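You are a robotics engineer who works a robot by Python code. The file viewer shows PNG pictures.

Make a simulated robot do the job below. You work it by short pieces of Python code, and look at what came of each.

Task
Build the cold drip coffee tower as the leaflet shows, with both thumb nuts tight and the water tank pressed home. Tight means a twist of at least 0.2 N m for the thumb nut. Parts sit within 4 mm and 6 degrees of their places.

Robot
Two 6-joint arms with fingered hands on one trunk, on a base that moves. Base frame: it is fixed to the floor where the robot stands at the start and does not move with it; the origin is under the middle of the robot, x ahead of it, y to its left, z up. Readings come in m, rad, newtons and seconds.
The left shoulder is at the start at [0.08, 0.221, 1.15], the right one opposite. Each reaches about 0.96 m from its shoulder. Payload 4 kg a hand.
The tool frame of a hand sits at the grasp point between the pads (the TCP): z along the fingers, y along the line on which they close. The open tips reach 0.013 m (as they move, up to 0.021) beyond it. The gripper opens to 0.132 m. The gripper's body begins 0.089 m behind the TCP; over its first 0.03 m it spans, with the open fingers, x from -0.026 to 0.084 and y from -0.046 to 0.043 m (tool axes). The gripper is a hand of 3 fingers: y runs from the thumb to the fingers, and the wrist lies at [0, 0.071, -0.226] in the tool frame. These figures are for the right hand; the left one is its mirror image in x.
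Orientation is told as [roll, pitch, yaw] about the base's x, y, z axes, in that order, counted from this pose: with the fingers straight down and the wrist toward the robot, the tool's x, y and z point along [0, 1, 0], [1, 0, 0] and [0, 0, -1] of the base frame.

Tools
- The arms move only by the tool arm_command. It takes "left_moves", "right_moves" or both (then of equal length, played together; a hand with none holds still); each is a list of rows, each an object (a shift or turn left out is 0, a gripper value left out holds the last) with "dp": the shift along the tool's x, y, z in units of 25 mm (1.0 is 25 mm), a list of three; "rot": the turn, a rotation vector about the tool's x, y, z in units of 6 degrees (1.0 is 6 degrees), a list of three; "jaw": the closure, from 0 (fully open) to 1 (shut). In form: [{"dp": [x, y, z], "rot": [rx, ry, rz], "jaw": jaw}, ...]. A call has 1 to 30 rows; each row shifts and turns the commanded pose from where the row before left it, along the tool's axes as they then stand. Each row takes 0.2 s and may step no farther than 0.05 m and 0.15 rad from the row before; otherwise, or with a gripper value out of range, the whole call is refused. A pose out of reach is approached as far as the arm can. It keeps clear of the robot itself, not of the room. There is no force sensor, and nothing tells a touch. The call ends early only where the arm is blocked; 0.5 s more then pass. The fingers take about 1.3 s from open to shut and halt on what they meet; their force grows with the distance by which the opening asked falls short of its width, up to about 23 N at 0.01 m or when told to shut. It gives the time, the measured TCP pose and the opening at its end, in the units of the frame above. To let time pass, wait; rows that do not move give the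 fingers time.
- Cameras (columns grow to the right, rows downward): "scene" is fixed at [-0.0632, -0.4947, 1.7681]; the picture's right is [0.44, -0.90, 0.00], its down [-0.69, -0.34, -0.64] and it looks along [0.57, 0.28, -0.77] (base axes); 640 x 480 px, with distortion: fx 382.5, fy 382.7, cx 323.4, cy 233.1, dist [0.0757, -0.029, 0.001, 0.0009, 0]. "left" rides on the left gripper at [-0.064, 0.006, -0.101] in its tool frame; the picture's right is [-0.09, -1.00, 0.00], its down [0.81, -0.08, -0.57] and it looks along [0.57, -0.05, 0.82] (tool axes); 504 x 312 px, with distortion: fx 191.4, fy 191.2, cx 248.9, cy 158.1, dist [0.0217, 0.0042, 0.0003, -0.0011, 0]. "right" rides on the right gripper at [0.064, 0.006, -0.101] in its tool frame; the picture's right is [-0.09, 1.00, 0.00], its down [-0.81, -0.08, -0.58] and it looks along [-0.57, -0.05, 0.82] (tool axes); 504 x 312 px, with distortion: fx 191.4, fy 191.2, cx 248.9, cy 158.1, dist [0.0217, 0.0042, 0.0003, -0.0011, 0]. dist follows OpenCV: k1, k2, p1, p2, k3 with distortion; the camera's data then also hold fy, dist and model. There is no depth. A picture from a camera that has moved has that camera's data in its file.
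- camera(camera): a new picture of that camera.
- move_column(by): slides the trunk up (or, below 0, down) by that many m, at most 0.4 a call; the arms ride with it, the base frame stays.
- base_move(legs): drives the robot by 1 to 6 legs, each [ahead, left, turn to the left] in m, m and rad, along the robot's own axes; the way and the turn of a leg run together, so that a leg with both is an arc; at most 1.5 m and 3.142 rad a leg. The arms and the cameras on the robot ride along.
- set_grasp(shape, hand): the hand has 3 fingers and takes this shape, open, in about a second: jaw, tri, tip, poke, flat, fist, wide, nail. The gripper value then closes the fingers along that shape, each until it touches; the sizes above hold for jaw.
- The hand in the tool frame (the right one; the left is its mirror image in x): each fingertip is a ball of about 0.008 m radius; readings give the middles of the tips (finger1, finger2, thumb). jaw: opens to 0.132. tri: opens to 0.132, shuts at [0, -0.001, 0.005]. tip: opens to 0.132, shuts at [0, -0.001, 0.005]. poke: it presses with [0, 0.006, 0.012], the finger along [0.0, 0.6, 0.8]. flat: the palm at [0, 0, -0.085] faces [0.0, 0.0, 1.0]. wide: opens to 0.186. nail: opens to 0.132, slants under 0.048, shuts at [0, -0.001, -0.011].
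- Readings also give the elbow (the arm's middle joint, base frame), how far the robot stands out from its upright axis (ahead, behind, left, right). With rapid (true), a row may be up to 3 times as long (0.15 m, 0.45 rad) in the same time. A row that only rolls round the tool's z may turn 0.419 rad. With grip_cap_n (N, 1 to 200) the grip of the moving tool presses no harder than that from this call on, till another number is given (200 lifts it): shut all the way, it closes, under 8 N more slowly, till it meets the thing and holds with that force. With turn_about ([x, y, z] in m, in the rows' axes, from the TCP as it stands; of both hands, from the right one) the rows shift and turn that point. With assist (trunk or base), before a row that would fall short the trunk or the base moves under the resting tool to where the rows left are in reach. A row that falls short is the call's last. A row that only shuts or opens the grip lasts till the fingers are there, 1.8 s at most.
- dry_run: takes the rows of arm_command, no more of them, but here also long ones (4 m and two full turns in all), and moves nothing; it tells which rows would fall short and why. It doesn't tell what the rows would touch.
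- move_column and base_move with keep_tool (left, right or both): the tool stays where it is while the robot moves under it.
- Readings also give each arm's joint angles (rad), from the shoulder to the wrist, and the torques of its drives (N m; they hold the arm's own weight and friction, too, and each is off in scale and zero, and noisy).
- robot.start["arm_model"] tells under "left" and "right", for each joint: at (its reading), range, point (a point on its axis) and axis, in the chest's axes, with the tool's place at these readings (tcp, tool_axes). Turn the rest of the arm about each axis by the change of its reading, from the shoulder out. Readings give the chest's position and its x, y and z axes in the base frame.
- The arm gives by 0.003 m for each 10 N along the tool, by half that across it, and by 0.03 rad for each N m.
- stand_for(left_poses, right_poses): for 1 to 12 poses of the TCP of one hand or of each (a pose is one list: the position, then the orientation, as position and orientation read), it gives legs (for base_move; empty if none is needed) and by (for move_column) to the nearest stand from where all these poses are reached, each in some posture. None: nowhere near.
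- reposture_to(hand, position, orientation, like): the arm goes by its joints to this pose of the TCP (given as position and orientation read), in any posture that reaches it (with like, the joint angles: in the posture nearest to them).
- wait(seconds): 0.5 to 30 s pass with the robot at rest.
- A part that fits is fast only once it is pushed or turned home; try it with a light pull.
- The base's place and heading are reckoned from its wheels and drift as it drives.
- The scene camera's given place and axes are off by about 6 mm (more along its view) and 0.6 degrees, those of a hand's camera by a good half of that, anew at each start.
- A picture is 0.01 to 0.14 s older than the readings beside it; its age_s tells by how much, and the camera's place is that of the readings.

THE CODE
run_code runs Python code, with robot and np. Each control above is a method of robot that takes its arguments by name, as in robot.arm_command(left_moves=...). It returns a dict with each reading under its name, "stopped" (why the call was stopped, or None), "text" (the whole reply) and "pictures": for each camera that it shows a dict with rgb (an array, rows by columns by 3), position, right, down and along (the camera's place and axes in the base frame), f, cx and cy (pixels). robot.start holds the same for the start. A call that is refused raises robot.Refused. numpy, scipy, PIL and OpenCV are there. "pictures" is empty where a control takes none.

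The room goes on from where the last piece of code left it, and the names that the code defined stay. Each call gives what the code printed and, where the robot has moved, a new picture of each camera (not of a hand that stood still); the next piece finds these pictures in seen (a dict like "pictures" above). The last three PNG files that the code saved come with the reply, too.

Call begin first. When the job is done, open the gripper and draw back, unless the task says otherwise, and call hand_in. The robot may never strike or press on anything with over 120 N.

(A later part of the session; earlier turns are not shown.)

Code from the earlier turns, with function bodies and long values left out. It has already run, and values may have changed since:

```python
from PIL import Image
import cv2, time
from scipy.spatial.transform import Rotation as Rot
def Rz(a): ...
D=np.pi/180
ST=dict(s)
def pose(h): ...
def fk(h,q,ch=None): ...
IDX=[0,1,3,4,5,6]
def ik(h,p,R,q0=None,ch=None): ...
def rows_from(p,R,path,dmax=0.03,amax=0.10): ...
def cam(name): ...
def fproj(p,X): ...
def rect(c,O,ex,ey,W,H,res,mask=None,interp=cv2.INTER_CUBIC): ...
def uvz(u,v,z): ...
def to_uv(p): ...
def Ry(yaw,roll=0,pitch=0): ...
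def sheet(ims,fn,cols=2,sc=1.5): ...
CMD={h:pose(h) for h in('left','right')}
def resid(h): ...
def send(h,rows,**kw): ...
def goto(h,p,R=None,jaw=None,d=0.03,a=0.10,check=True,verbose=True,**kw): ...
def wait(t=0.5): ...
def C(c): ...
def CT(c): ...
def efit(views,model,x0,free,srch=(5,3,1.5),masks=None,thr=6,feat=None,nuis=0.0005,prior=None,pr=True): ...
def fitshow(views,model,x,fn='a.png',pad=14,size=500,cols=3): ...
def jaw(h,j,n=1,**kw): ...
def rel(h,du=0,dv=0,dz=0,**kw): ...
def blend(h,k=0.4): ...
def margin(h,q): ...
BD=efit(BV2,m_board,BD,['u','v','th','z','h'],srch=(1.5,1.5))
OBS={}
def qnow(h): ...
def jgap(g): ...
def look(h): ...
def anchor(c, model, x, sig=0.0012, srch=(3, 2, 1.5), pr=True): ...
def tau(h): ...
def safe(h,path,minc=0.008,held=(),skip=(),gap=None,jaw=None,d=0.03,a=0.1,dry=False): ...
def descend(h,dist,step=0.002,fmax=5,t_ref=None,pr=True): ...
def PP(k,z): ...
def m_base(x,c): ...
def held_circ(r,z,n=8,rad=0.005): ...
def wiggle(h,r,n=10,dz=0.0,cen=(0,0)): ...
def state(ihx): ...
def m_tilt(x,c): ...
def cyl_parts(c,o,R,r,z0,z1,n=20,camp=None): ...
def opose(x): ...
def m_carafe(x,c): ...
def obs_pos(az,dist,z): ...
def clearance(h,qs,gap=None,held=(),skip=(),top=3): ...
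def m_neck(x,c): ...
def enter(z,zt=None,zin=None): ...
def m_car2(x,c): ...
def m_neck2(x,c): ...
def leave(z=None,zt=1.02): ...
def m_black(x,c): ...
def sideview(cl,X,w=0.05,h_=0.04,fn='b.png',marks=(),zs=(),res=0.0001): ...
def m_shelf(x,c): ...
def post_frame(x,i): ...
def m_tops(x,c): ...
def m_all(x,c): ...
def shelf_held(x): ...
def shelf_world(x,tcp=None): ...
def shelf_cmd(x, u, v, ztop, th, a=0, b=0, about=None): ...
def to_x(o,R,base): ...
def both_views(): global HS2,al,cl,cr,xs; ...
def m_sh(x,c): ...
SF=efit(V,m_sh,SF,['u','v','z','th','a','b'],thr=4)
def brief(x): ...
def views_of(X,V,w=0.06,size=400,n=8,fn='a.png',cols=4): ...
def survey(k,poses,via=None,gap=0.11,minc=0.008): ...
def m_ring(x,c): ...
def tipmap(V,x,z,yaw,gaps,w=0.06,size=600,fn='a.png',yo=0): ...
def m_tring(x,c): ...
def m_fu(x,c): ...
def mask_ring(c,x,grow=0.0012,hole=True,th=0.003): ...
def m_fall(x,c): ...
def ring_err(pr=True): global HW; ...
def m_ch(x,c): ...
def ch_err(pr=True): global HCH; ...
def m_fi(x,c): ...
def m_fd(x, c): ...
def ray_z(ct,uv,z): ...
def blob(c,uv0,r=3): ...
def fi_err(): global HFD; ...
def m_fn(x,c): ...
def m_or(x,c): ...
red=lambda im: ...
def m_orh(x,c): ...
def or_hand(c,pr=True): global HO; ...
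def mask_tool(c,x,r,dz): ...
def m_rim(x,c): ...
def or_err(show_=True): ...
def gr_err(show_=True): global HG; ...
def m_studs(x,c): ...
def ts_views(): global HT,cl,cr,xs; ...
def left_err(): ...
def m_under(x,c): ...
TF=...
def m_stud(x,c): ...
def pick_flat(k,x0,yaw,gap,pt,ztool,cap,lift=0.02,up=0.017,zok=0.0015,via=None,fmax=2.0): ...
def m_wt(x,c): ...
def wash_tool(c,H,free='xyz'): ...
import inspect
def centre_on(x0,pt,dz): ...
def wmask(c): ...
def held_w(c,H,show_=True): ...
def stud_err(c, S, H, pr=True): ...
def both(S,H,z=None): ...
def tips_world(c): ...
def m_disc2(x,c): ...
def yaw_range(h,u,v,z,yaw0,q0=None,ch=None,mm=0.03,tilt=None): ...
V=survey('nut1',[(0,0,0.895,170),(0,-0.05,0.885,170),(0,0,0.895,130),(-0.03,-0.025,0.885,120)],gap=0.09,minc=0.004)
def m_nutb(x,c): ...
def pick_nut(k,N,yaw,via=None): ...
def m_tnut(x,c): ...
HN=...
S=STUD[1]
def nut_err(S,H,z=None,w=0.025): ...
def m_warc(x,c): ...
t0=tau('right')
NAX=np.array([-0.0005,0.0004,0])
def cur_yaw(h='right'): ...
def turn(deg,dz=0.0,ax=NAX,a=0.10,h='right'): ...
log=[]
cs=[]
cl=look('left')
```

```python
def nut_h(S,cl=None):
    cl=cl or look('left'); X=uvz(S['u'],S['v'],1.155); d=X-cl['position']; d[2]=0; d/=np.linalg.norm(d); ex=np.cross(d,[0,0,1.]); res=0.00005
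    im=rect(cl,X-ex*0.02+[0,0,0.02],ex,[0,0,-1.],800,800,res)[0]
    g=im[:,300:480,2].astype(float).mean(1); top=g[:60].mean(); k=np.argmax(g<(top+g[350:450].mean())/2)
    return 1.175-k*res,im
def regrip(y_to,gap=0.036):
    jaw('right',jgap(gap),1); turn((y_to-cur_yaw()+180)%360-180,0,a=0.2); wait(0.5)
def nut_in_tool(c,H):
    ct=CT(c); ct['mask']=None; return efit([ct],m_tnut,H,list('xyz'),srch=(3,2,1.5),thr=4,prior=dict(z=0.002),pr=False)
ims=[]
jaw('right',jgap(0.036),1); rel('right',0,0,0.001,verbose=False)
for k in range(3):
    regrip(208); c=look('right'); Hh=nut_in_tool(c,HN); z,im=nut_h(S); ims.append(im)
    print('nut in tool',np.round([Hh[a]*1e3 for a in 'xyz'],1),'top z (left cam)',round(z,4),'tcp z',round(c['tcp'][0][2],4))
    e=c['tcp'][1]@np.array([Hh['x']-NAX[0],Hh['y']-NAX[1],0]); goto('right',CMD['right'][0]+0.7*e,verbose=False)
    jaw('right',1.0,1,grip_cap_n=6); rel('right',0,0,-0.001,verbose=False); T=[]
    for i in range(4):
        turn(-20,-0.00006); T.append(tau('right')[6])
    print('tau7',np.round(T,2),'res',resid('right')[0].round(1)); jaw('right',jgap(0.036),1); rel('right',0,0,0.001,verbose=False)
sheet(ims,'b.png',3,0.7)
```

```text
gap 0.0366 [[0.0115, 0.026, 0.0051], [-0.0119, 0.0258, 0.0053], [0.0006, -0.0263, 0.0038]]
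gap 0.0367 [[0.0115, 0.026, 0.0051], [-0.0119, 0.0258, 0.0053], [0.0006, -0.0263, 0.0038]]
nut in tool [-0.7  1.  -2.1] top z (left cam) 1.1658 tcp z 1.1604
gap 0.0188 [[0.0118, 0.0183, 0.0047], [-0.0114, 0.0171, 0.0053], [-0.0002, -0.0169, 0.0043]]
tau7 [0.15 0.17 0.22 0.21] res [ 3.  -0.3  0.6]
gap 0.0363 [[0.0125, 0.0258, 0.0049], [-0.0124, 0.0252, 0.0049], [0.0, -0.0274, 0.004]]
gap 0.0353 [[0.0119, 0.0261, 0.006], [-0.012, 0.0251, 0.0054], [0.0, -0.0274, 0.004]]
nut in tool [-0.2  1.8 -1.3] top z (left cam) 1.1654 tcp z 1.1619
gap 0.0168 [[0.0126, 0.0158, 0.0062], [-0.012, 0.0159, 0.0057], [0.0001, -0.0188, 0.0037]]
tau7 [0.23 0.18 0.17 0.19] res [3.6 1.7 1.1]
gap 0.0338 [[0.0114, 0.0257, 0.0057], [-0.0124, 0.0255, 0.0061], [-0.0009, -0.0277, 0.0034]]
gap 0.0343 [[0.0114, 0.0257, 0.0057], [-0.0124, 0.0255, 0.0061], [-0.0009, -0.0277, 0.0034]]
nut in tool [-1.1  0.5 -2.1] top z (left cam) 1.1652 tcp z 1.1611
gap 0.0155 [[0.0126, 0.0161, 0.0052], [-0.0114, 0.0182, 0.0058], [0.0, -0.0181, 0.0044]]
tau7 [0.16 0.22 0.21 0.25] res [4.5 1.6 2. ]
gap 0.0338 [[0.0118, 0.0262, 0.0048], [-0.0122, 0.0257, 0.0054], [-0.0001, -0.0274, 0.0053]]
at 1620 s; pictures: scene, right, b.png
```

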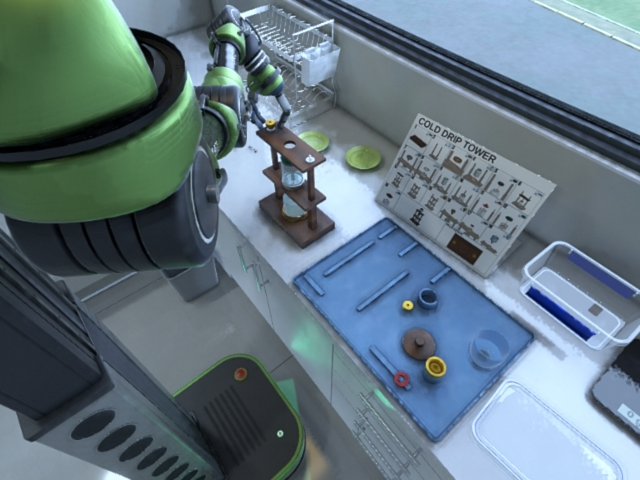

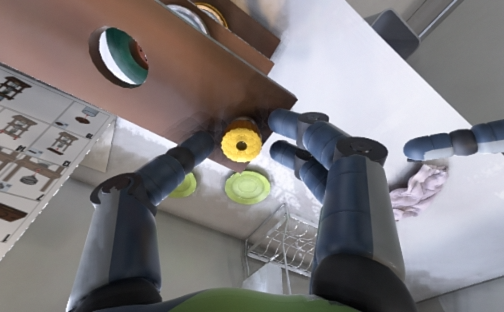

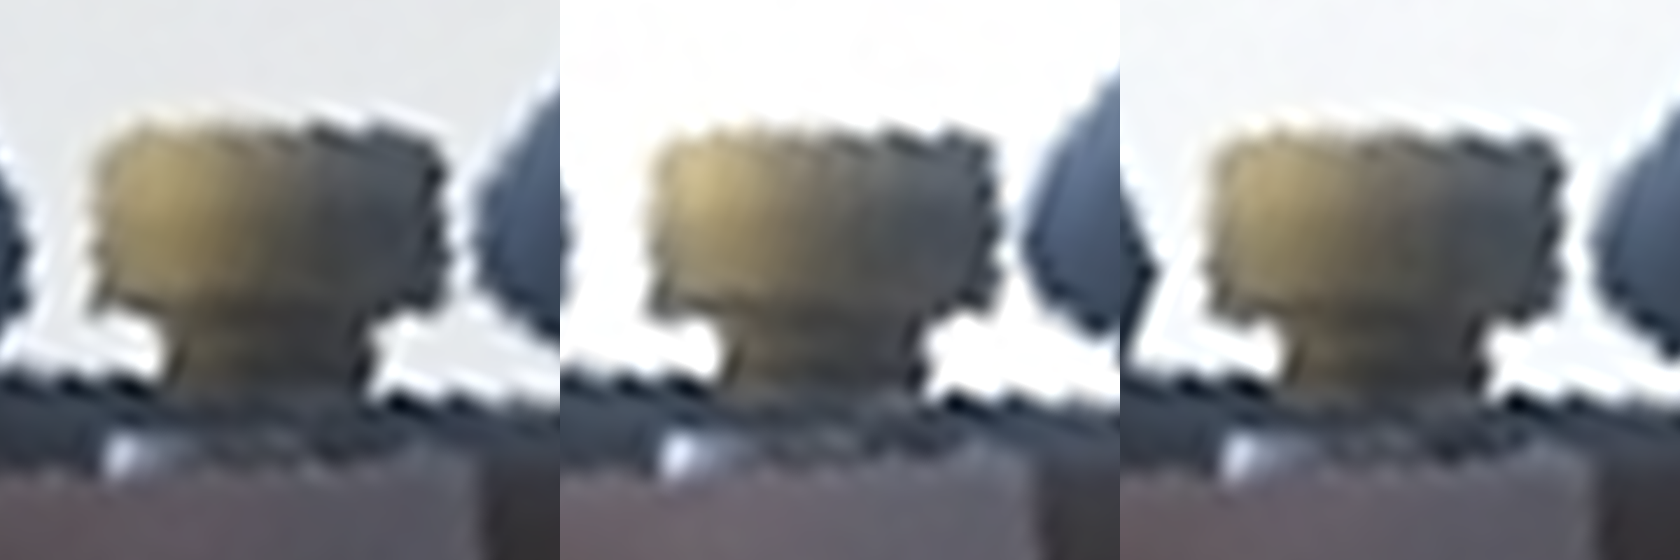

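```python
def cycle(S,y0,y1,cap,nstep=4,push=0.0005,ztop=-0.0018,cl=True,pr=True,tmax=9):
    wait(0.5); c=look('right'); He=nut_in_tool(c,HN); blend('right')
    regrip(y0); c=look('right'); Hh=nut_in_tool(c,HN); z,im=nut_h(S) if cl else (0,None); blend('right')
    e=c['tcp'][1]@np.array([Hh['x']-NAX[0],Hh['y']-NAX[1],0.6*(Hh['z']-ztop)]); goto('right',CMD['right'][0]+0.7*e,verbose=False)
    send('right',[{'jaw':1.0}],grip_cap_n=cap); g=ST['right_finger_gap']; T=[]
    if push: rel('right',0,0,-push,verbose=False)
    for i in range(nstep):
        turn((y1-y0)/nstep,(y1-y0)/nstep/360*0.0011); wait(0.5); T.append(tau('right')[6])
        if T[-1]>tmax: break
    if pr: print('end',np.round([He[a]*1e3 for a in 'xyz'],1),'start',np.round([Hh[a]*1e3 for a in 'xyz'],1),'top',round(z,4),'gap',g,'tau7',np.round(T,2),'res',resid('right')[0].round(1),resid('right')[1].round(1)[2])
    send('right',[{'jaw':jgap(0.036)}])
    if push: rel('right',0,0,push,verbose=False)
    return im,T
def regrip(y_to,gap=0.036):
    turn((y_to-cur_yaw()+180)%360-180,0,a=0.2); wait(0.5)
ims=[]
for k in range(4):
    im,T=cycle(S,208,128,6); ims.append(im)
sheet(ims,'b.png',4,0.6)
```

```text
end [ 0.5  0.7 -2.1] start [-0.6  2.1 -0.6] top 1.165 gap 0.0145 tau7 [0.13 0.07 0.17 0.13] res [ 2.2  3.2 -0.5] -0.0
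end [ 0.4  0.1 -2.8] start [-0.6  1.5 -1.8] top 1.1648 gap 0.0157 tau7 [0.18 0.12 0.16 0.13] res [2.5 1.5 0.4] 0.0
end [ 0.   0.5 -2. ] start [-0.8  1.7 -1.2] top 1.1646 gap 0.0194 tau7 [0.06 0.08 0.11 0.12] res [1.1 1.6 0. ] -0.0
end [ 0.5  0.7 -2.7] start [-1.1  1.9 -1.5] top 1.1644 gap 0.0166 tau7 [0.12 0.07 0.17 0.15] res [1.  0.5 0.9] 0.2
at 1678 s; pictures: scene, b.png
```

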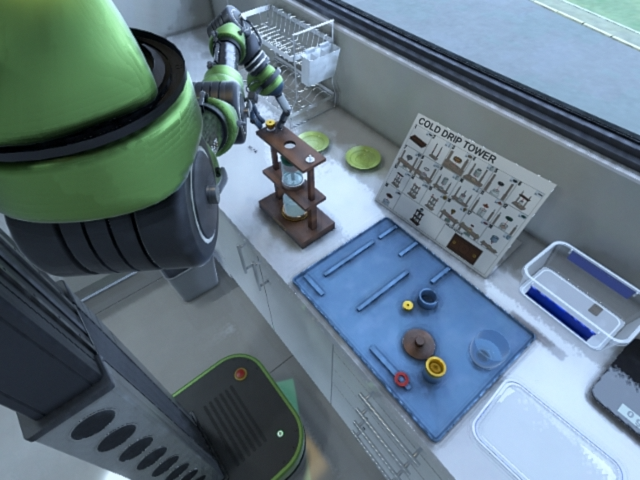

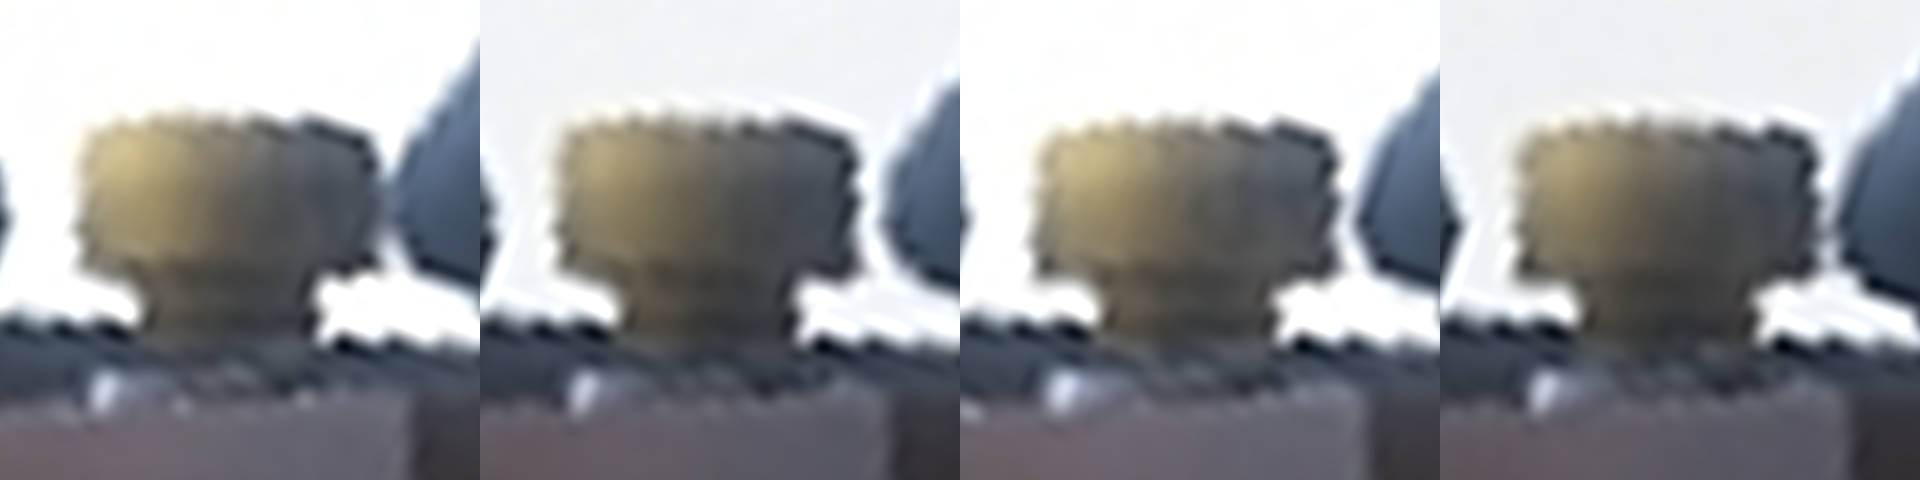

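```python
ims=[]
for k in range(8):
    im,T=cycle(S,208,128,6,tmax=0.27); ims.append(im)
    if max(T)>0.27 or np.mean(T)>0.2: break
sheet(ims[-4:],'b.png',4,0.6)
```

```text
end [ 0.8 -0.4 -3.1] start [ 0.5  1.3 -1.2] top 1.164 gap 0.0168 tau7 [0.17 0.22 0.2  0.17] res [0.4 0.1 0.2] -0.0
end [ 0.7  0.7 -2.6] start [-0.6  1.9 -1.2] top 1.1638 gap 0.0178 tau7 [0.1  0.13 0.14 0.18] res [3.3 1.1 1.6] -0.1
end [ 0.8  0.7 -2.9] start [-0.3  2.2 -1.6] top 1.1638 gap 0.0194 tau7 [0.14 0.19 0.13 0.17] res [0.2 1.7 0.9] 0.2
end [-0.1  0.4 -2.8] start [-1.3  1.3 -2.3] top 1.1634 gap 0.017 tau7 [0.11 0.06 0.19 0.08] res [ 0.6  1.5 -0.8] 0.1
end [ 0.7  0.2 -2.7] start [-0.2  1.5 -1.2] top 1.1634 gap 0.0174 tau7 [0.15 0.16 0.11 0.1 ] res [2.8 1.1 0.3] 0.1
end [ 1.1  0.1 -2.6] start [ 0.5  0.7 -3.4] top 1.1632 gap 0.0152 tau7 [0.13 0.18 0.15 0.11] res [-0.5  0.5  0.1] -0.1
end [ 1.7  1.  -1.7] start [-0.6  0.6 -1.5] top 1.1628 gap 0.0157 tau7 [0.1  0.13 0.16 0.13] res [ 1.8  0.5 -0.3] -0.1
end [-1.9  0.   2.3] start [-0.3  1.3 -0.8] top 1.1628 gap 0.0182 tau7 [0.1  0.06 0.15 0.1 ] res [ 0.2  1.9 -0.3] 0.2
at 1792 s; pictures: scene, b.png
```

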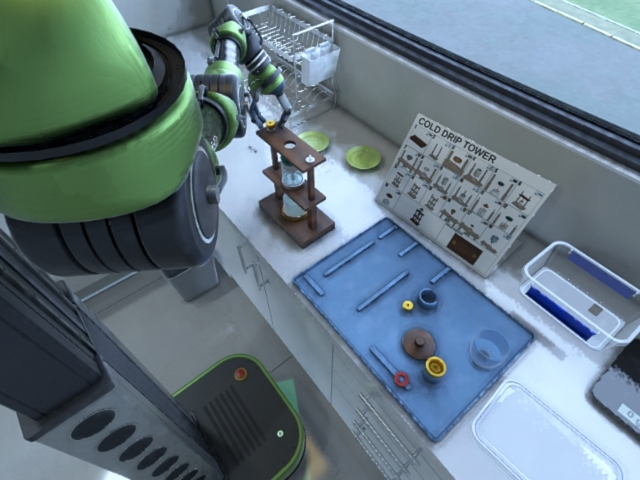

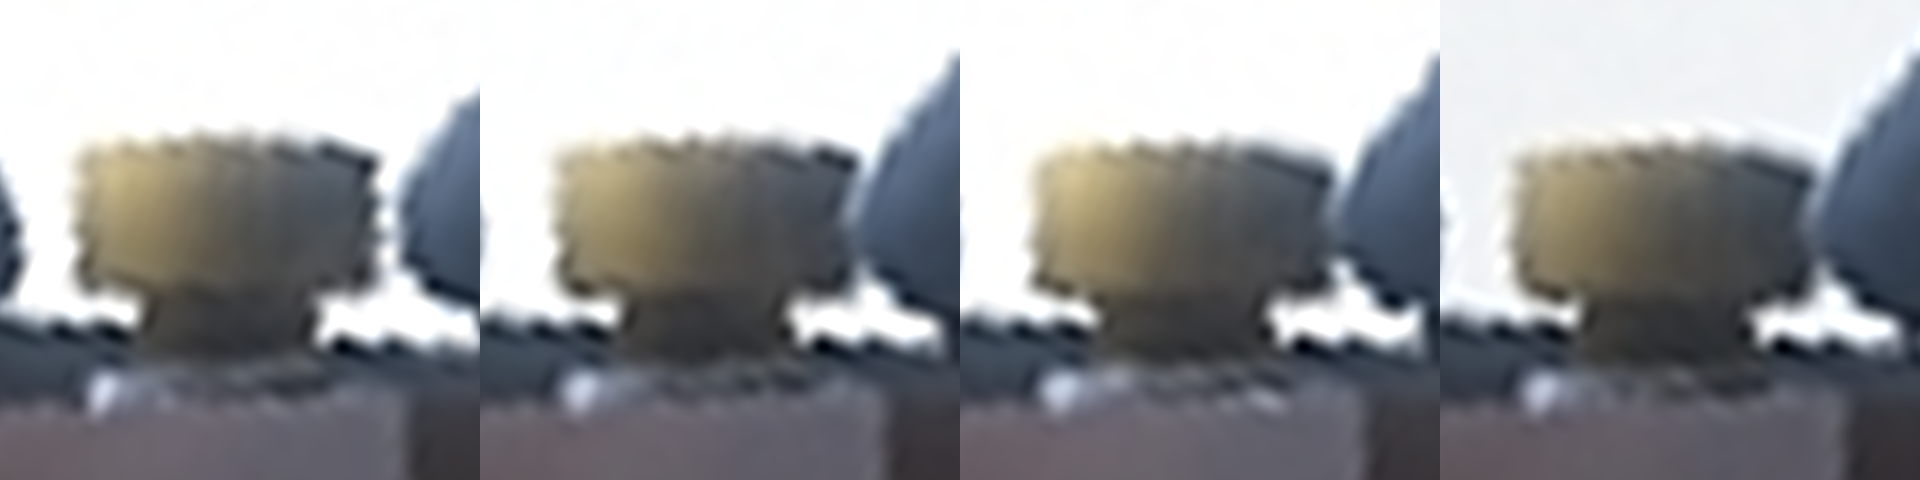

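```python
ims=[]
for k in range(6):
    im,T=cycle(S,208,128,6,tmax=0.27); ims.append(im)
    if max(T)>0.27 or np.mean(T)>0.2: break
sheet(ims[-4:],'b.png',4,0.6)
```

```text
end [-2.8  0.4 -0.4] start [-0.1  1.6 -2.5] top 1.1626 gap 0.0178 tau7 [0.08 0.19 0.24 0.23] res [0.8 2.3 1.1] 0.1
end [-1.1  1.   1. ] start [ 0.5  1.6 -2.1] top 1.1622 gap 0.0188 tau7 [0.19 0.19 0.25 0.22] res [1.4 0.2 0.7] 0.1
at 1822 s; pictures: scene, b.png
```

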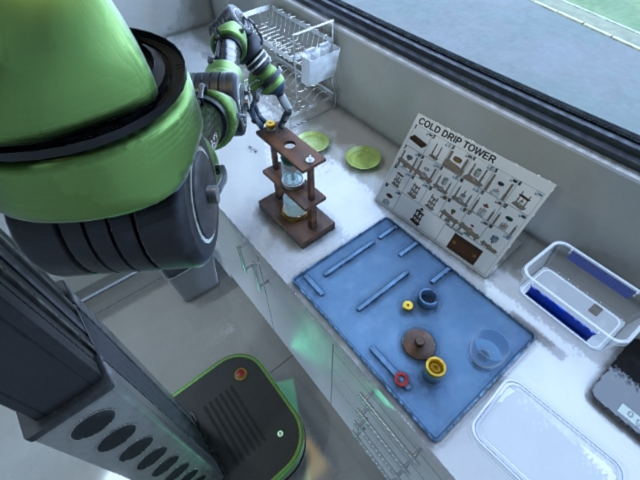

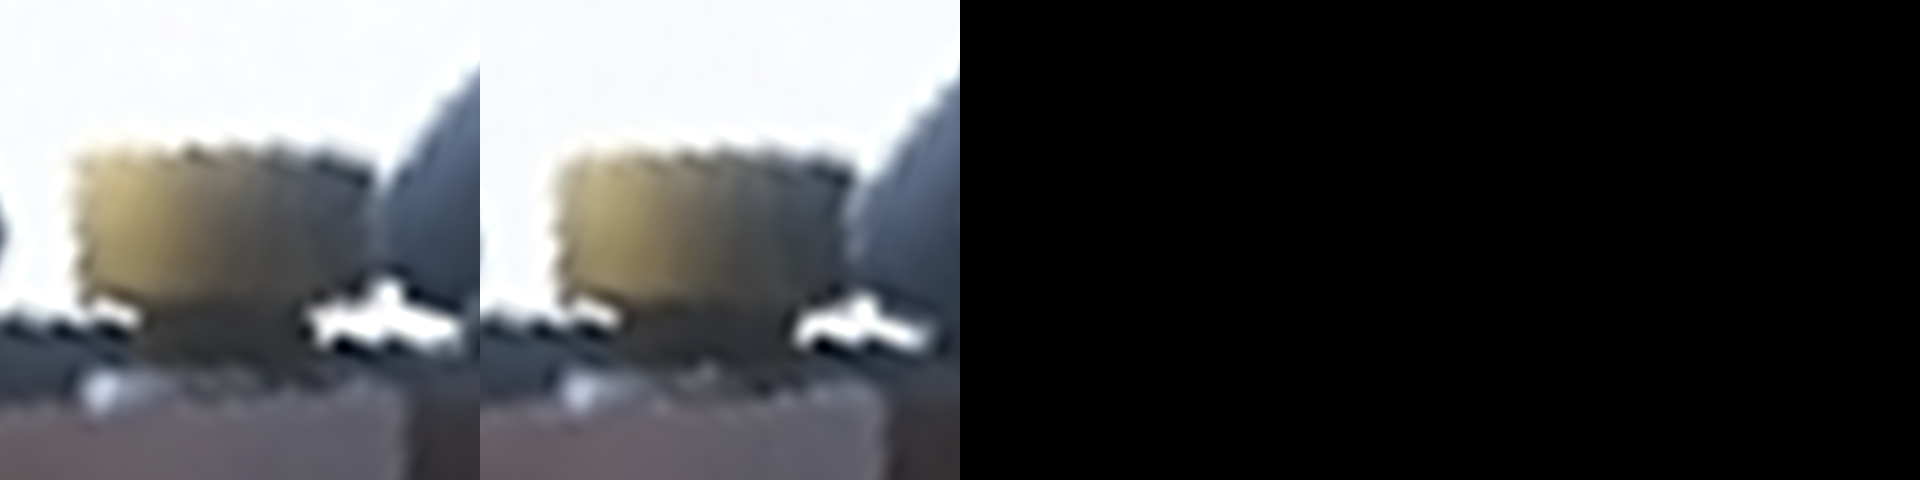

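```python
regrip(208); base=[]
for i in range(8):
    turn(-5); wait(0.5); a=[tau('right')[6]]
    for j in range(2): wait(0.5); a.append(tau('right')[6])
    base.append(a)
base=np.array(base); print(base.round(2), base.mean(), base.std())
q=qnow('right'); dq=np.zeros(7); dq[6]=1e-3; R0_=fk('right',q)[1]; print('axis7',to_uv(Rot.from_matrix(fk('right',q+dq)[1]@R0_.T).as_rotvec())*1e3, (fk('right',q+dq)[0]-fk('right',q)[0])*1e3)
regrip(208); c=look('right'); Hh=nut_in_tool(c,HN); print(brief(Hh)); cl0=look('left'); s0=cam('scene')
```

```text
[[0.15 0.14 0.15]
 [0.17 0.1  0.11]
 [0.09 0.12 0.06]
 [0.17 0.14 0.18]
 [0.19 0.17 0.08]
 [0.12 0.11 0.12]
 [0.12 0.23 0.07]
 [0.12 0.08 0.15]] 0.13083333333333333 0.04061164310337068
axis7 [ 0.6259 -0.1507 -0.7652] [ 0.0541  0.073  -0.002 ]
{'x': -0.0005, 'y': 0.0003, 'z': -0.001, 'r': 0.0126, 'ri': 0.0032, 'a': 0.012, 'b': 0.005}
at 1843 s; pictures: scene, right
```

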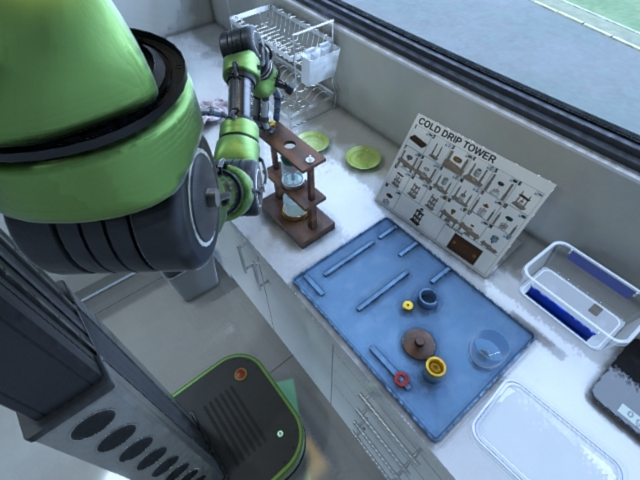

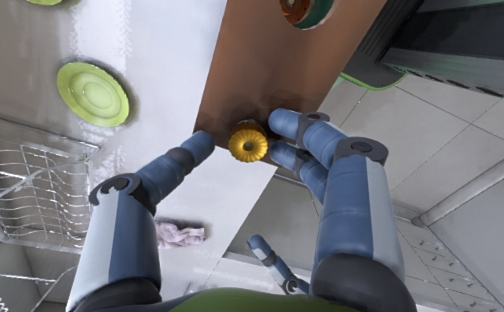

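```python
def nut_in_tool(c,H):
    ct=CT(c); ct['mask']=None; rgb=c['rgb'].astype(float); m=((rgb[...,0]-rgb[...,2]>60)&(rgb[...,1]>0.62*rgb[...,0])&(rgb[...,0]>110)); m[:115]=0; m[180:]=0; m[:,:205]=0; m[:,280:]=0
    xs=np.where(m.any(0))[0]; H=dict(H)
    if len(xs)>20:
        u0=fproj(ct,np.array([H['x'],H['y'],H['z']]))[0][0]; H['y']+=((xs[0]+xs[-1])/2-u0)*0.00062
    return efit([ct],m_tnut,H,list('xyz'),srch=(3,2,1.5),thr=4,prior=dict(z=0.001),pr=False)
Hh=nut_in_tool(c,HN); print(brief(Hh)); ct=CT(c); fitshow([ct],m_tnut,Hh,'c.png',pad=20)
print(to_uv(c['tcp'][0]), to_uv(CMD['right'][0]), to_uv(c['tcp'][0]+c['tcp'][1]@[Hh['x'],Hh['y'],Hh['z']])); a=anchor(c,m_sh,TF)
z,im=nut_h(S,cl0); sheet([ims[-1],im],'b.png',2,0.6)
def Jac(h,q=None):
    q=qnow(h) if q is None else q; p,R,_=fk(h,q); J=[]
    for i in IDX:
        dq=np.zeros(7); dq[i]=1e-4; p1,R1,_=fk(h,q+dq); J.append(np.r_[to_uv(p1-p),to_uv(Rot.from_matrix(R1@R.T).as_rotvec())]/1e-4)
    return np.array(J)
Ji=np.linalg.inv(Jac('right')); print(Ji.round(2)); sg=np.array([0.25,0.35,0.2,0.05,0.05,0.04]); print(np.sqrt((Ji**2)@sg**2))
```

```text
{'x': -0.0016, 'y': 0.0045, 'z': -0.0004, 'r': 0.0126, 'ri': 0.0032, 'a': 0.012, 'b': 0.005}
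[0.6061 0.3049 1.1603] [0.6038 0.3042 1.1598] [0.6014 0.3042 1.1607]
anchor right [ 0.4 -0.2  0.5]
[[ 1.3   1.85 -3.4   0.67  1.84 -0.72]
 [-1.    2.38 -4.38 -0.76  1.64  1.52]
 [ 0.    0.84  1.47  0.18 -2.21 -0.69]
 [ 0.23 -0.56  0.94  0.62  0.38  0.14]
 [ 0.29  0.47 -0.67  0.87 -0.4  -0.1 ]
 [ 0.1  -0.1   0.19  0.68  0.22 -1.04]]
[0.9979 1.2401 0.4314 0.2808 0.2298 0.0794]
at 1843 s; pictures: c.png, b.png
```

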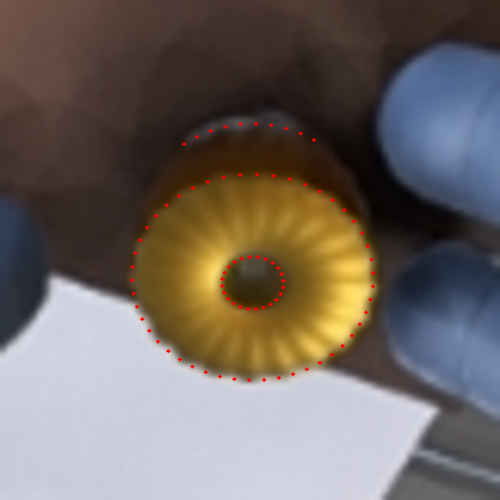

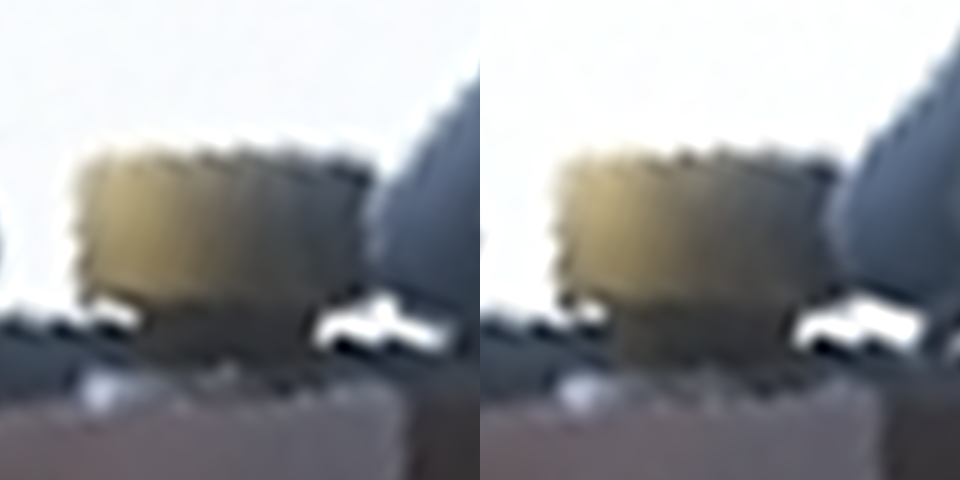

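```python
def centre_nut(n=2,ztop=-0.0018):
    for i in range(n):
        wait(0.5); c=look('right'); Hh=nut_in_tool(c,HN); blend('right',0.6)
        e=c['tcp'][1]@np.array([Hh['x']-NAX[0],Hh['y']-NAX[1],0.6*(Hh['z']-ztop)]); goto('right',CMD['right'][0]+0.85*e,verbose=False)
    return np.round([Hh[a]*1e3 for a in 'xyz'],1)
def tmean(n=4):
    T=[]
    for j in range(n): wait(0.5); T.append(tau('right')[IDX])
    return np.mean(T,0)
def baseline(y0,n,step=-5):
    Y=[];T=[]
    for i in range(n): turn(step); T.append(tmean(3)); Y.append(cur_yaw())
    Y=np.array(Y);T=np.array(T); return np.polyfit(Y-180,T,2)
def wrench(t,t0): return np.linalg.solve(Jac('right'),t-t0)
def bl(B,y): return B[0]*(y-180)**2+B[1]*(y-180)+B[2]
print(centre_nut()); B=baseline(208,10); regrip(208); print(centre_nut(3))
def tower_px(cl=None):
    c=look('right'); x=efit([c],m_sh,TF,['u','v','th'],srch=(3,2,1.5),thr=4,pr=False); return np.round([(x['u']-TF['u'])*1e3,(x['v']-TF['v'])*1e3,(x['th']-TF['th'])/D],1),c
print(tower_px()[0])
jaw('right',1.0,2,grip_cap_n=200); cs=[]
for i in range(4):
    turn(-5); w=wrench(tmean(4),bl(B,cur_yaw())); tw,c=tower_px(); cs.append(c); print(round(cur_yaw()),'F',w[:3].round(1),'M',w[3:].round(2),'tower',tw,'res',resid('right')[1].round(1),np.array(ST['right_fingertips'])[:,:2].round(4).tolist())
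    if w[5]<-0.32 or abs(tw[2])>1.5: break
sheet([c['rgb'][105:185,200:290] for c in cs],'c.png',4,5)
```

```text
[-0.7  1.6 -1.2]
[-0.9  0.9 -1.8]
[-0.9 -0.7 -0.6]
gap 0.0179 [[0.0122, 0.0169, 0.0053], [-0.012, 0.0158, 0.0055], [0.0, -0.0168, 0.0028]]
203 F [-0.5 -0.6  3. ] M [ 0.08 -0.14 -0.12] tower [-2.6 -1.  -1.6] res [ 0.1 -0.2  0.2] [[0.0122, 0.0169], [-0.012, 0.0158], [0.0, -0.0168]]
at 1877 s; pictures: scene, right, c.png
```

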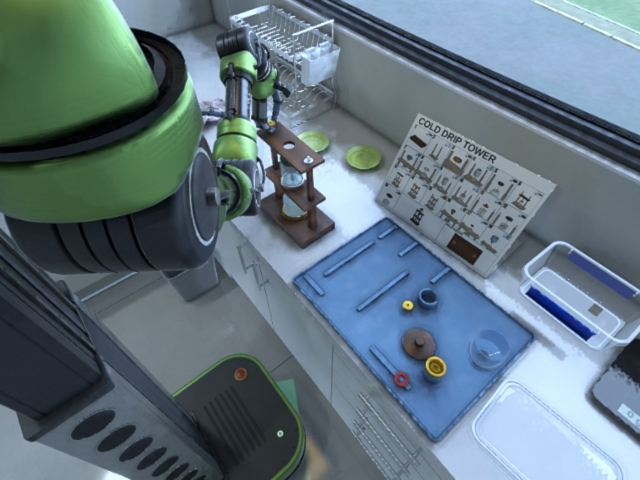

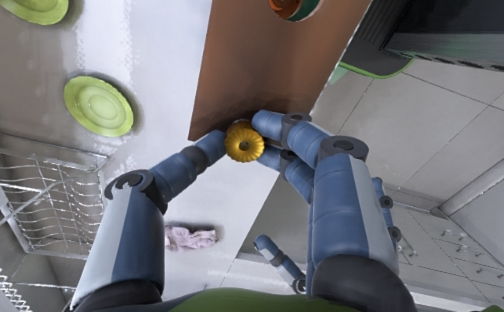

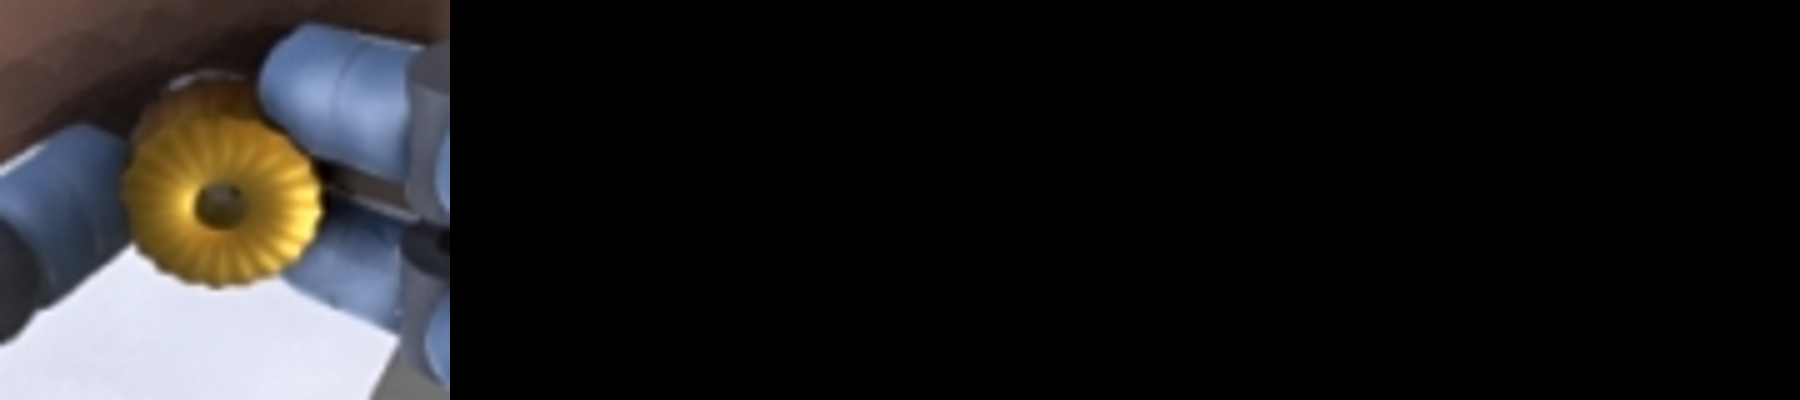

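```python
def shift_of(a,b,X,hw=10):
    uv=fproj(a,X)[0].round().astype(int); g=lambda c:cv2.GaussianBlur(cv2.cvtColor(c['rgb'],cv2.COLOR_RGB2GRAY).astype(np.float32),(0,0),0.8)[uv[1]-hw:uv[1]+hw,uv[0]-hw:uv[0]+hw].copy()
    W=np.eye(2,3,dtype=np.float32)
    try: cc,W=cv2.findTransformECC(g(a),g(b),W,cv2.MOTION_TRANSLATION,(3,60,1e-5),None,1)
    except Exception as e: return None
    return (W[:,2]*fproj(a,X)[1]/a['f']*1e3).round(1)
print(brief(BD),brief(TF))
s0c=C(s0) if 'hand' not in s0 else s0
def tower_chk():
    s1=C(cam('scene')); return [shift_of(s0c,s1,X) for X in (uvz(BD['u']-BD['W']/2,BD['v']-BD['L']/2,BD['z']),uvz(BD['u']+BD['W']/2,BD['v']-BD['L']/2,BD['z']),uvz(0.6038,0.134,1.142))]
try: print(tower_chk())
except Exception as e: print('err',e)
cl=look('left'); Image.fromarray(cl['rgb']).resize((1008,624),Image.BICUBIC).save('b.png')
```

```text
{'u': 0.6024, 'v': 0.2194, 'z': 0.8795, 'th': 0.0145, 'W': 0.13, 'L': 0.23, 's': 0.17, 'h': 0.0205} {'u': 0.6017, 'v': 0.2195, 'z': 1.1389, 'a': 0.0, 'b': 0.0, 'th': 0.0145, 'W': 0.076, 'L': 0.21, 'rc': 0.016}
[array([ 0.2, -0.1]), array([ 0., -0.]), array([-3.5,  2.2])]
at 1877 s; pictures: b.png
```

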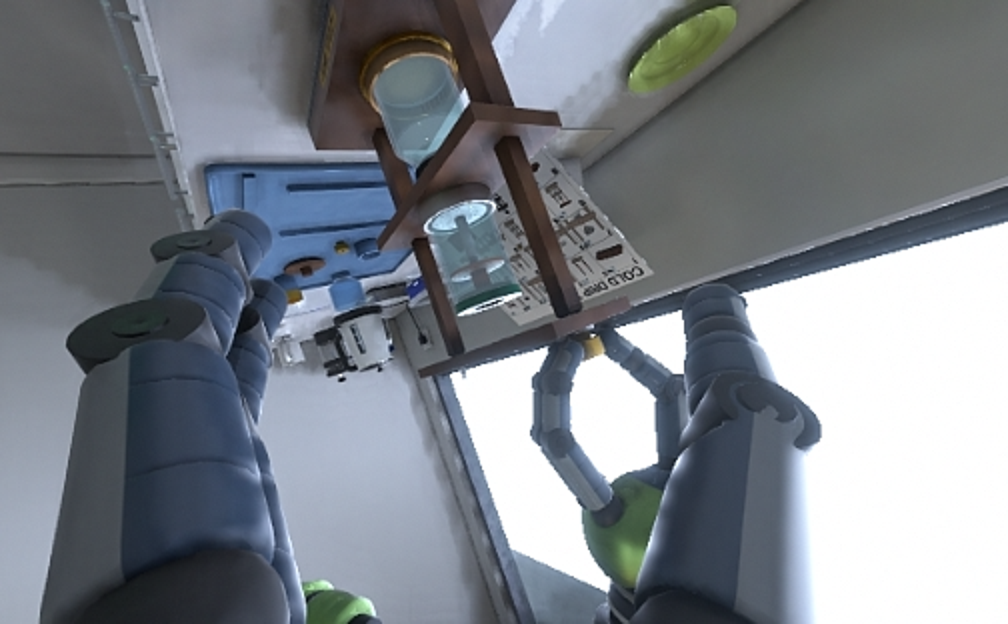

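```python
jaw('right',jgap(0.036),2); wait(1.0); print(tower_chk(), tower_px()[0])
print(brief(SF)); print({k:(brief(v) if isinstance(v,dict) else v) for k,v in OBS.items() if k.startswith('post') or k in('topshelf','shelf')})
```

```text
gap 0.0357 [[0.0121, 0.026, 0.0055], [-0.0116, 0.0266, 0.0049], [0.0004, -0.0268, 0.0033]]
[array([-0.,  0.]), array([-0., -0.]), array([0.3, 0.1])] [-0.5 -0.9 -0.6]
{'u': 0.6013, 'v': 0.2185, 'z': 1.001, 'a': 0.0, 'b': 0.0, 'th': 0.0123, 'W': 0.076, 'L': 0.21, 'rc': 0.02}
{'post1': (array([0.6733, 0.0277, 0.88  ]), array([0.6733, 0.0277, 0.985 ]), 0.014), 'postu1': (array([0.673 , 0.0288, 0.88  ]), array([0.673 , 0.0288, 1.12  ]), 0.01), 'post-1': (array([ 0.605, -0.128,  0.88 ]), array([ 0.605, -0.128,  0.985]), 0.014), 'postu-1': (array([ 0.6052, -0.1272,  0.88  ]), array([ 0.6052, -0.1272,  1.12  ]), 0.01), 'shelf': ('box', array([ 0.6378, -0.0506,  0.995 ]), array([[ 0.915 ,  0.4035,  0.    ],
       [-0.4035,  0.915 , -0.    ],
       [-0.    ,  0.    ,  1.    ]]), array([0.038, 0.105, 0.006])), 'topshelf': ('box', array([ 0.6379, -0.0495,  1.133 ]), array([[ 0.9161,  0.401 ,  0.    ],
       [-0.401 ,  0.9161, -0.    ],
       [-0.    ,  0.    ,  1.    ]]), array([0.038, 0.105, 0.006]))}
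at 1880 s; pictures: scene, right
```

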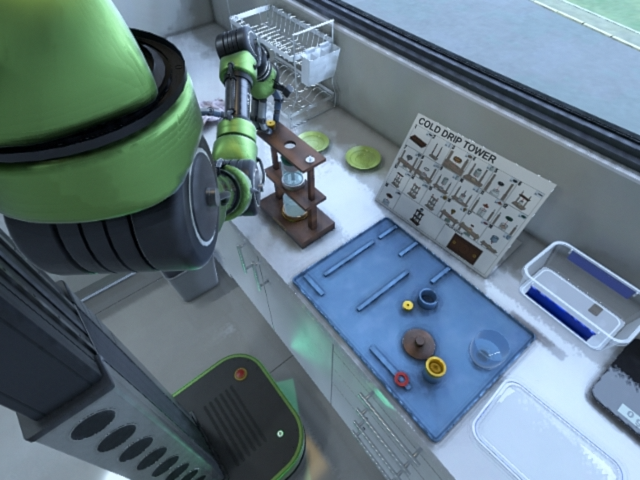

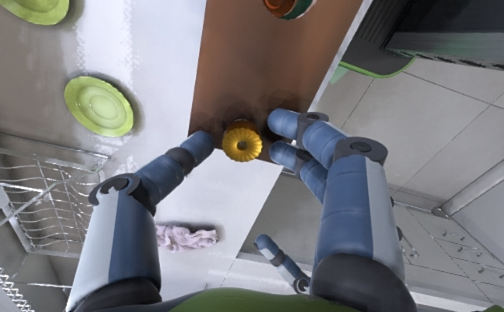

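```python
NAX=np.array([-0.0005,0.0018,0])   # at full grip the nut centres a bit towards the fingers
regrip(208); print(centre_nut(3))
jaw('right',1.0,2,grip_cap_n=200); cs=[]; print(tower_chk())
for i in range(5):
    turn(-4); w=wrench(tmean(5),bl(B,cur_yaw())); tc=tower_chk(); c=look('right'); cs.append(c); print(round(cur_yaw()),'F',w[:3].round(1),'M',w[3:].round(2),'tower',tc,np.array(ST['right_fingertips'])[:,:2].round(4).tolist())
    if w[5]<-0.32 or tc[2] is None or np.linalg.norm(tc[2])>8 or np.linalg.norm(tc[0])>1: break
sheet([c['rgb'][105:185,200:290] for c in cs],'c.png',5,4)
```

```text
[ 0.3  1.9 -1.9]
gap 0.017 [[0.0118, 0.0136, 0.0057], [-0.0117, 0.0161, 0.0058], [-0.0008, -0.0156, 0.0027]]
[array([-0.,  0.]), array([ 0. , -0.1]), array([-2.2,  1.5])]
204 F [-1.1 -1.4  2.8] M [ 0.15 -0.28 -0.15] tower [array([-0.1, -0.1]), array([ 0. , -0.1]), array([-3.7,  2.3])] [[0.0118, 0.0136], [-0.0117, 0.0161], [-0.0008, -0.0156]]
200 F [-1.  -1.6  5.3] M [ 0.39 -0.2  -0.02] tower [array([-0. , -0.1]), array([0., 0.]), array([-4. ,  2.5])] [[0.0118, 0.0136], [-0.0117, 0.0161], [-0.0008, -0.0156]]
196 F [-1.  -0.9  5.5] M [ 0.21 -0.22 -0.13] tower [array([ 0. , -0.1]), array([0., 0.]), array([-3.7,  2.4])] [[0.0118, 0.0136], [-0.0122, 0.0152], [0.0001, -0.017]]
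192 F [-1.   0.   3.2] M [ 0.12 -0.18 -0.14] tower [array([ 0.3, -0.1]), array([ 0., -0.]), array([-4.9,  2.6])] [[0.0118, 0.0136], [-0.0122, 0.0152], [0.0001, -0.017]]
188 F [-1.1 -0.4  5.4] M [ 0.18 -0.17 -0.1 ] tower [array([ 0.2, -0.2]), array([ 0. , -0.1]), array([-5.3,  2.6])] [[0.0118, 0.0136], [-0.0122, 0.0152], [0.0001, -0.017]]
at 1903 s; pictures: scene, right, c.png
```

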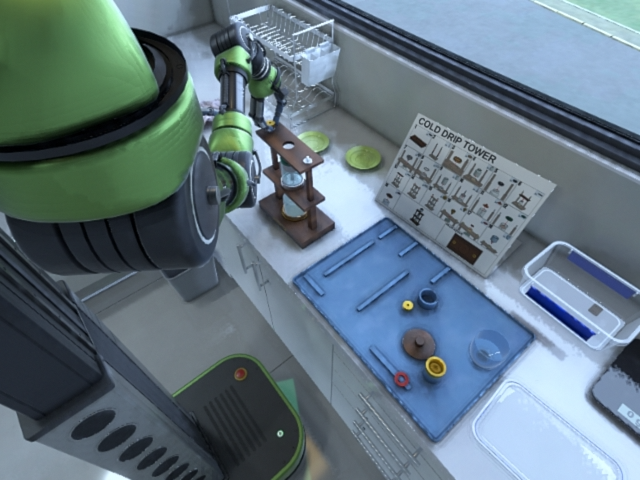

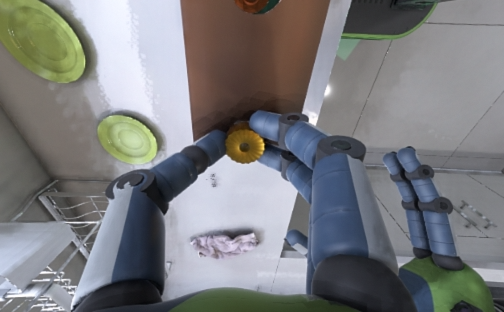

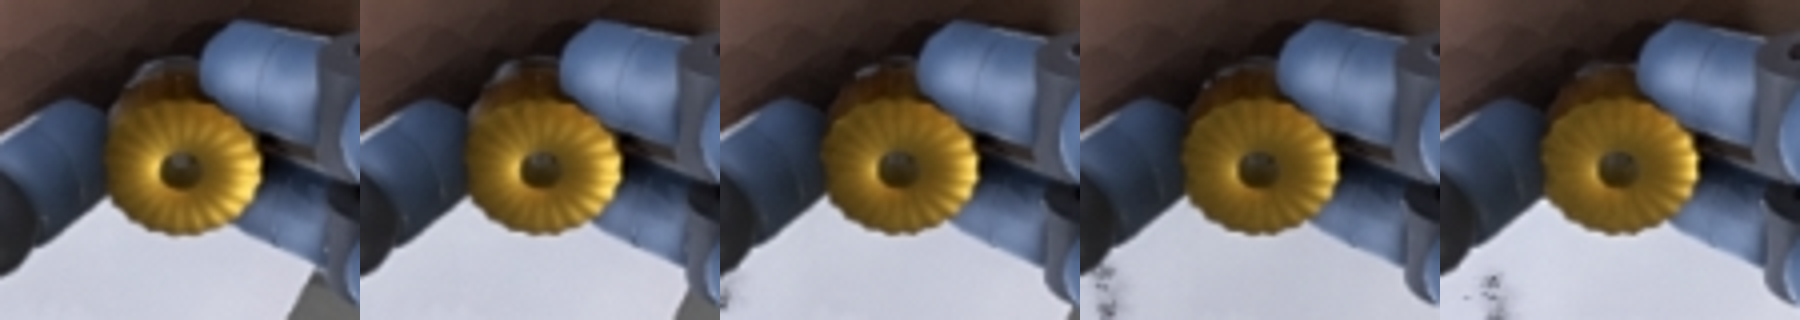

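```python
jaw('right',jgap(0.036),2); wait(1.0); print(tower_chk(), nut_h(S)[0])
NAX=np.array([-0.0005,0.0004,0])
OBS['nutL']=(uvz(S['u'],S['v'],1.145),uvz(S['u'],S['v'],1.150),0.0135)
rel('right',0,0,0.04,d=0.015); blend('right')
safe('right',[(uvz(0.601,0.304,1.21),Ry(180)),(uvz(0.55,0.0,1.21),Ry(170)),(uvz(0.56,-0.15,1.05),Ry(150))],d=0.03,gap=0.036,minc=0.002)
V=survey('nut2',[(0,0,0.90,140),(0,0,0.90,100)],gap=0.06,minc=0.004)
N2=efit(V,m_ring,dict(u=0.6335,v=-0.2301,z=0.8719,r=0.0126,ri=0.0032),['u','v','z'],srch=(4,3,2,1.5),thr=4)
tipmap(V,N2,0.866,140,[0.038],w=0.07,yo=0.0012)
```

```text
gap 0.0357 [[0.0113, 0.0254, 0.0052], [-0.0115, 0.0267, 0.0055], [-0.0004, -0.027, 0.0043]]
[array([ 0.1, -0.1]), array([-0., -0.]), array([0.3, 0.1])] 1.1620000000000001
r uvz [0.6026 0.304  1.1997] rpy [   1.1    0.  -171.7] gap 0.0357 q [-0.94  0.8   1.2  -0.49 -1.5  -2.44] res [-0.   0.4  1.4] [-0.09 -0.14  0.06]
[('nutL', 'tip', 0.035), ('stud-1', 'tip', 0.042), ('stud1', 'tip', 0.042)] margin 0.14
r uvz [ 0.5575 -0.1493  1.0502] rpy [  0.1  -0.2 150.1] gap 0.0357 q [-0.28 -0.06  2.05 -0.48 -1.48 -2.42] res [-2.5  0.7  0.2] [0.04 0.18 0.09]
[('holderF', 'tip', 0.002), ('t_nut2', 'tip', 0.026), ('counter', 'tip', 0.037)] margin 0.59
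Traceback (most recent call last):
  File "code259", line 6, in <module>
    V=survey('nut2',[(0,0,0.90,140),(0,0,0.90,100)],gap=0.06,minc=0.004)
  File "code122", line 5, in survey
    safe('right',((via or []) if i==0 else [])+[(PP(k,z)+uvz(du,dv,0),Ry(yaw))],jaw=jgap(gap),gap=gap,minc=minc); wait(0.6); V.append(look('right'))
    ~~~~^^^^^^^^^^^^^^^^^^^^^^^^^^^^^^^^^^^^^^^^^^^^^^^^^^^^^^^^^^^^^^^^^^^^^^^^^^^^^^^^^^^^^^^^^^^^^^^^^^^^^^^^
  File "code65", line 17, in safe
    assert cl[0][2]>minc,'too close'
           ^^^^^^^^^^^^^
AssertionError: too close
at 1912 s; pictures: scene, right
```

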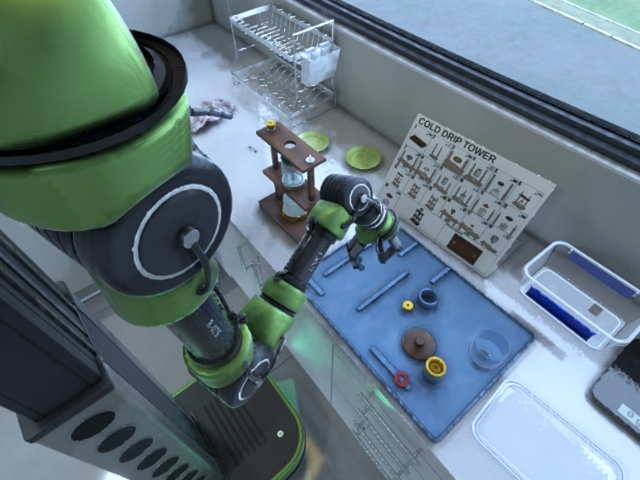

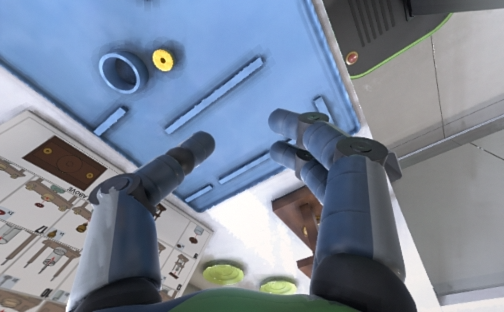

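```python
for yaw in (60,70,80,90,100,110,120):
    q,e=ik('right',PP('nut2',0.8705),Ry(yaw),np.array([-0.2,0.2,0,1.3,-0.6,-1.6,-1.3]))
    print(yaw,round(e,4),q[IDX].round(2),round(margin('right',q),2),clearance('right',[q],0.04,skip=('t_nut2','counter')))
```

```text
60 0.0 [-0.08  0.42  0.89 -0.57 -1.72 -0.93] 0.28 [('holderF', 'tip', 0.017), ('t_lid', 'dip', 0.022), ('t_knob', 'knuckle', 0.041)]
70 0.0 [-0.09  0.38  0.95 -0.62 -1.65 -1.08] 0.35 [('holderF', 'tip', 0.022), ('t_lid', 'dip', 0.023), ('t_knob', 'knuckle', 0.043)]
80 0.0 [-0.1   0.33  1.01 -0.67 -1.57 -1.22] 0.43 [('t_lid', 'dip', 0.026), ('holderF', 'tip', 0.027), ('t_knob', 'fing', 0.047)]
90 0.0 [-0.1   0.29  1.07 -0.7  -1.48 -1.36] 0.52 [('holderF', 'tip', 0.024), ('t_lid', 'dip', 0.029), ('t_knob', 'fing', 0.053)]
100 0.0 [-0.1   0.25  1.13 -0.71 -1.39 -1.5 ] 0.62 [('holderF', 'dip', 0.018), ('t_lid', 'dip', 0.034), ('t_knob', 'dip', 0.059)]
110 0.0 [-0.1   0.22  1.18 -0.71 -1.28 -1.65] 0.72 [('holderF', 'dip', 0.011), ('t_lid', 'dip', 0.04), ('t_knob', 'dip', 0.066)]
120 0.0 [-0.09  0.18  1.23 -0.69 -1.17 -1.81] 0.83 [('holderF', 'dip', 0.004), ('t_lid', 'tip', 0.046), ('t_knob', 'dip', 0.072)]
at 1912 s; pictures: none, as the robot has not moved
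```

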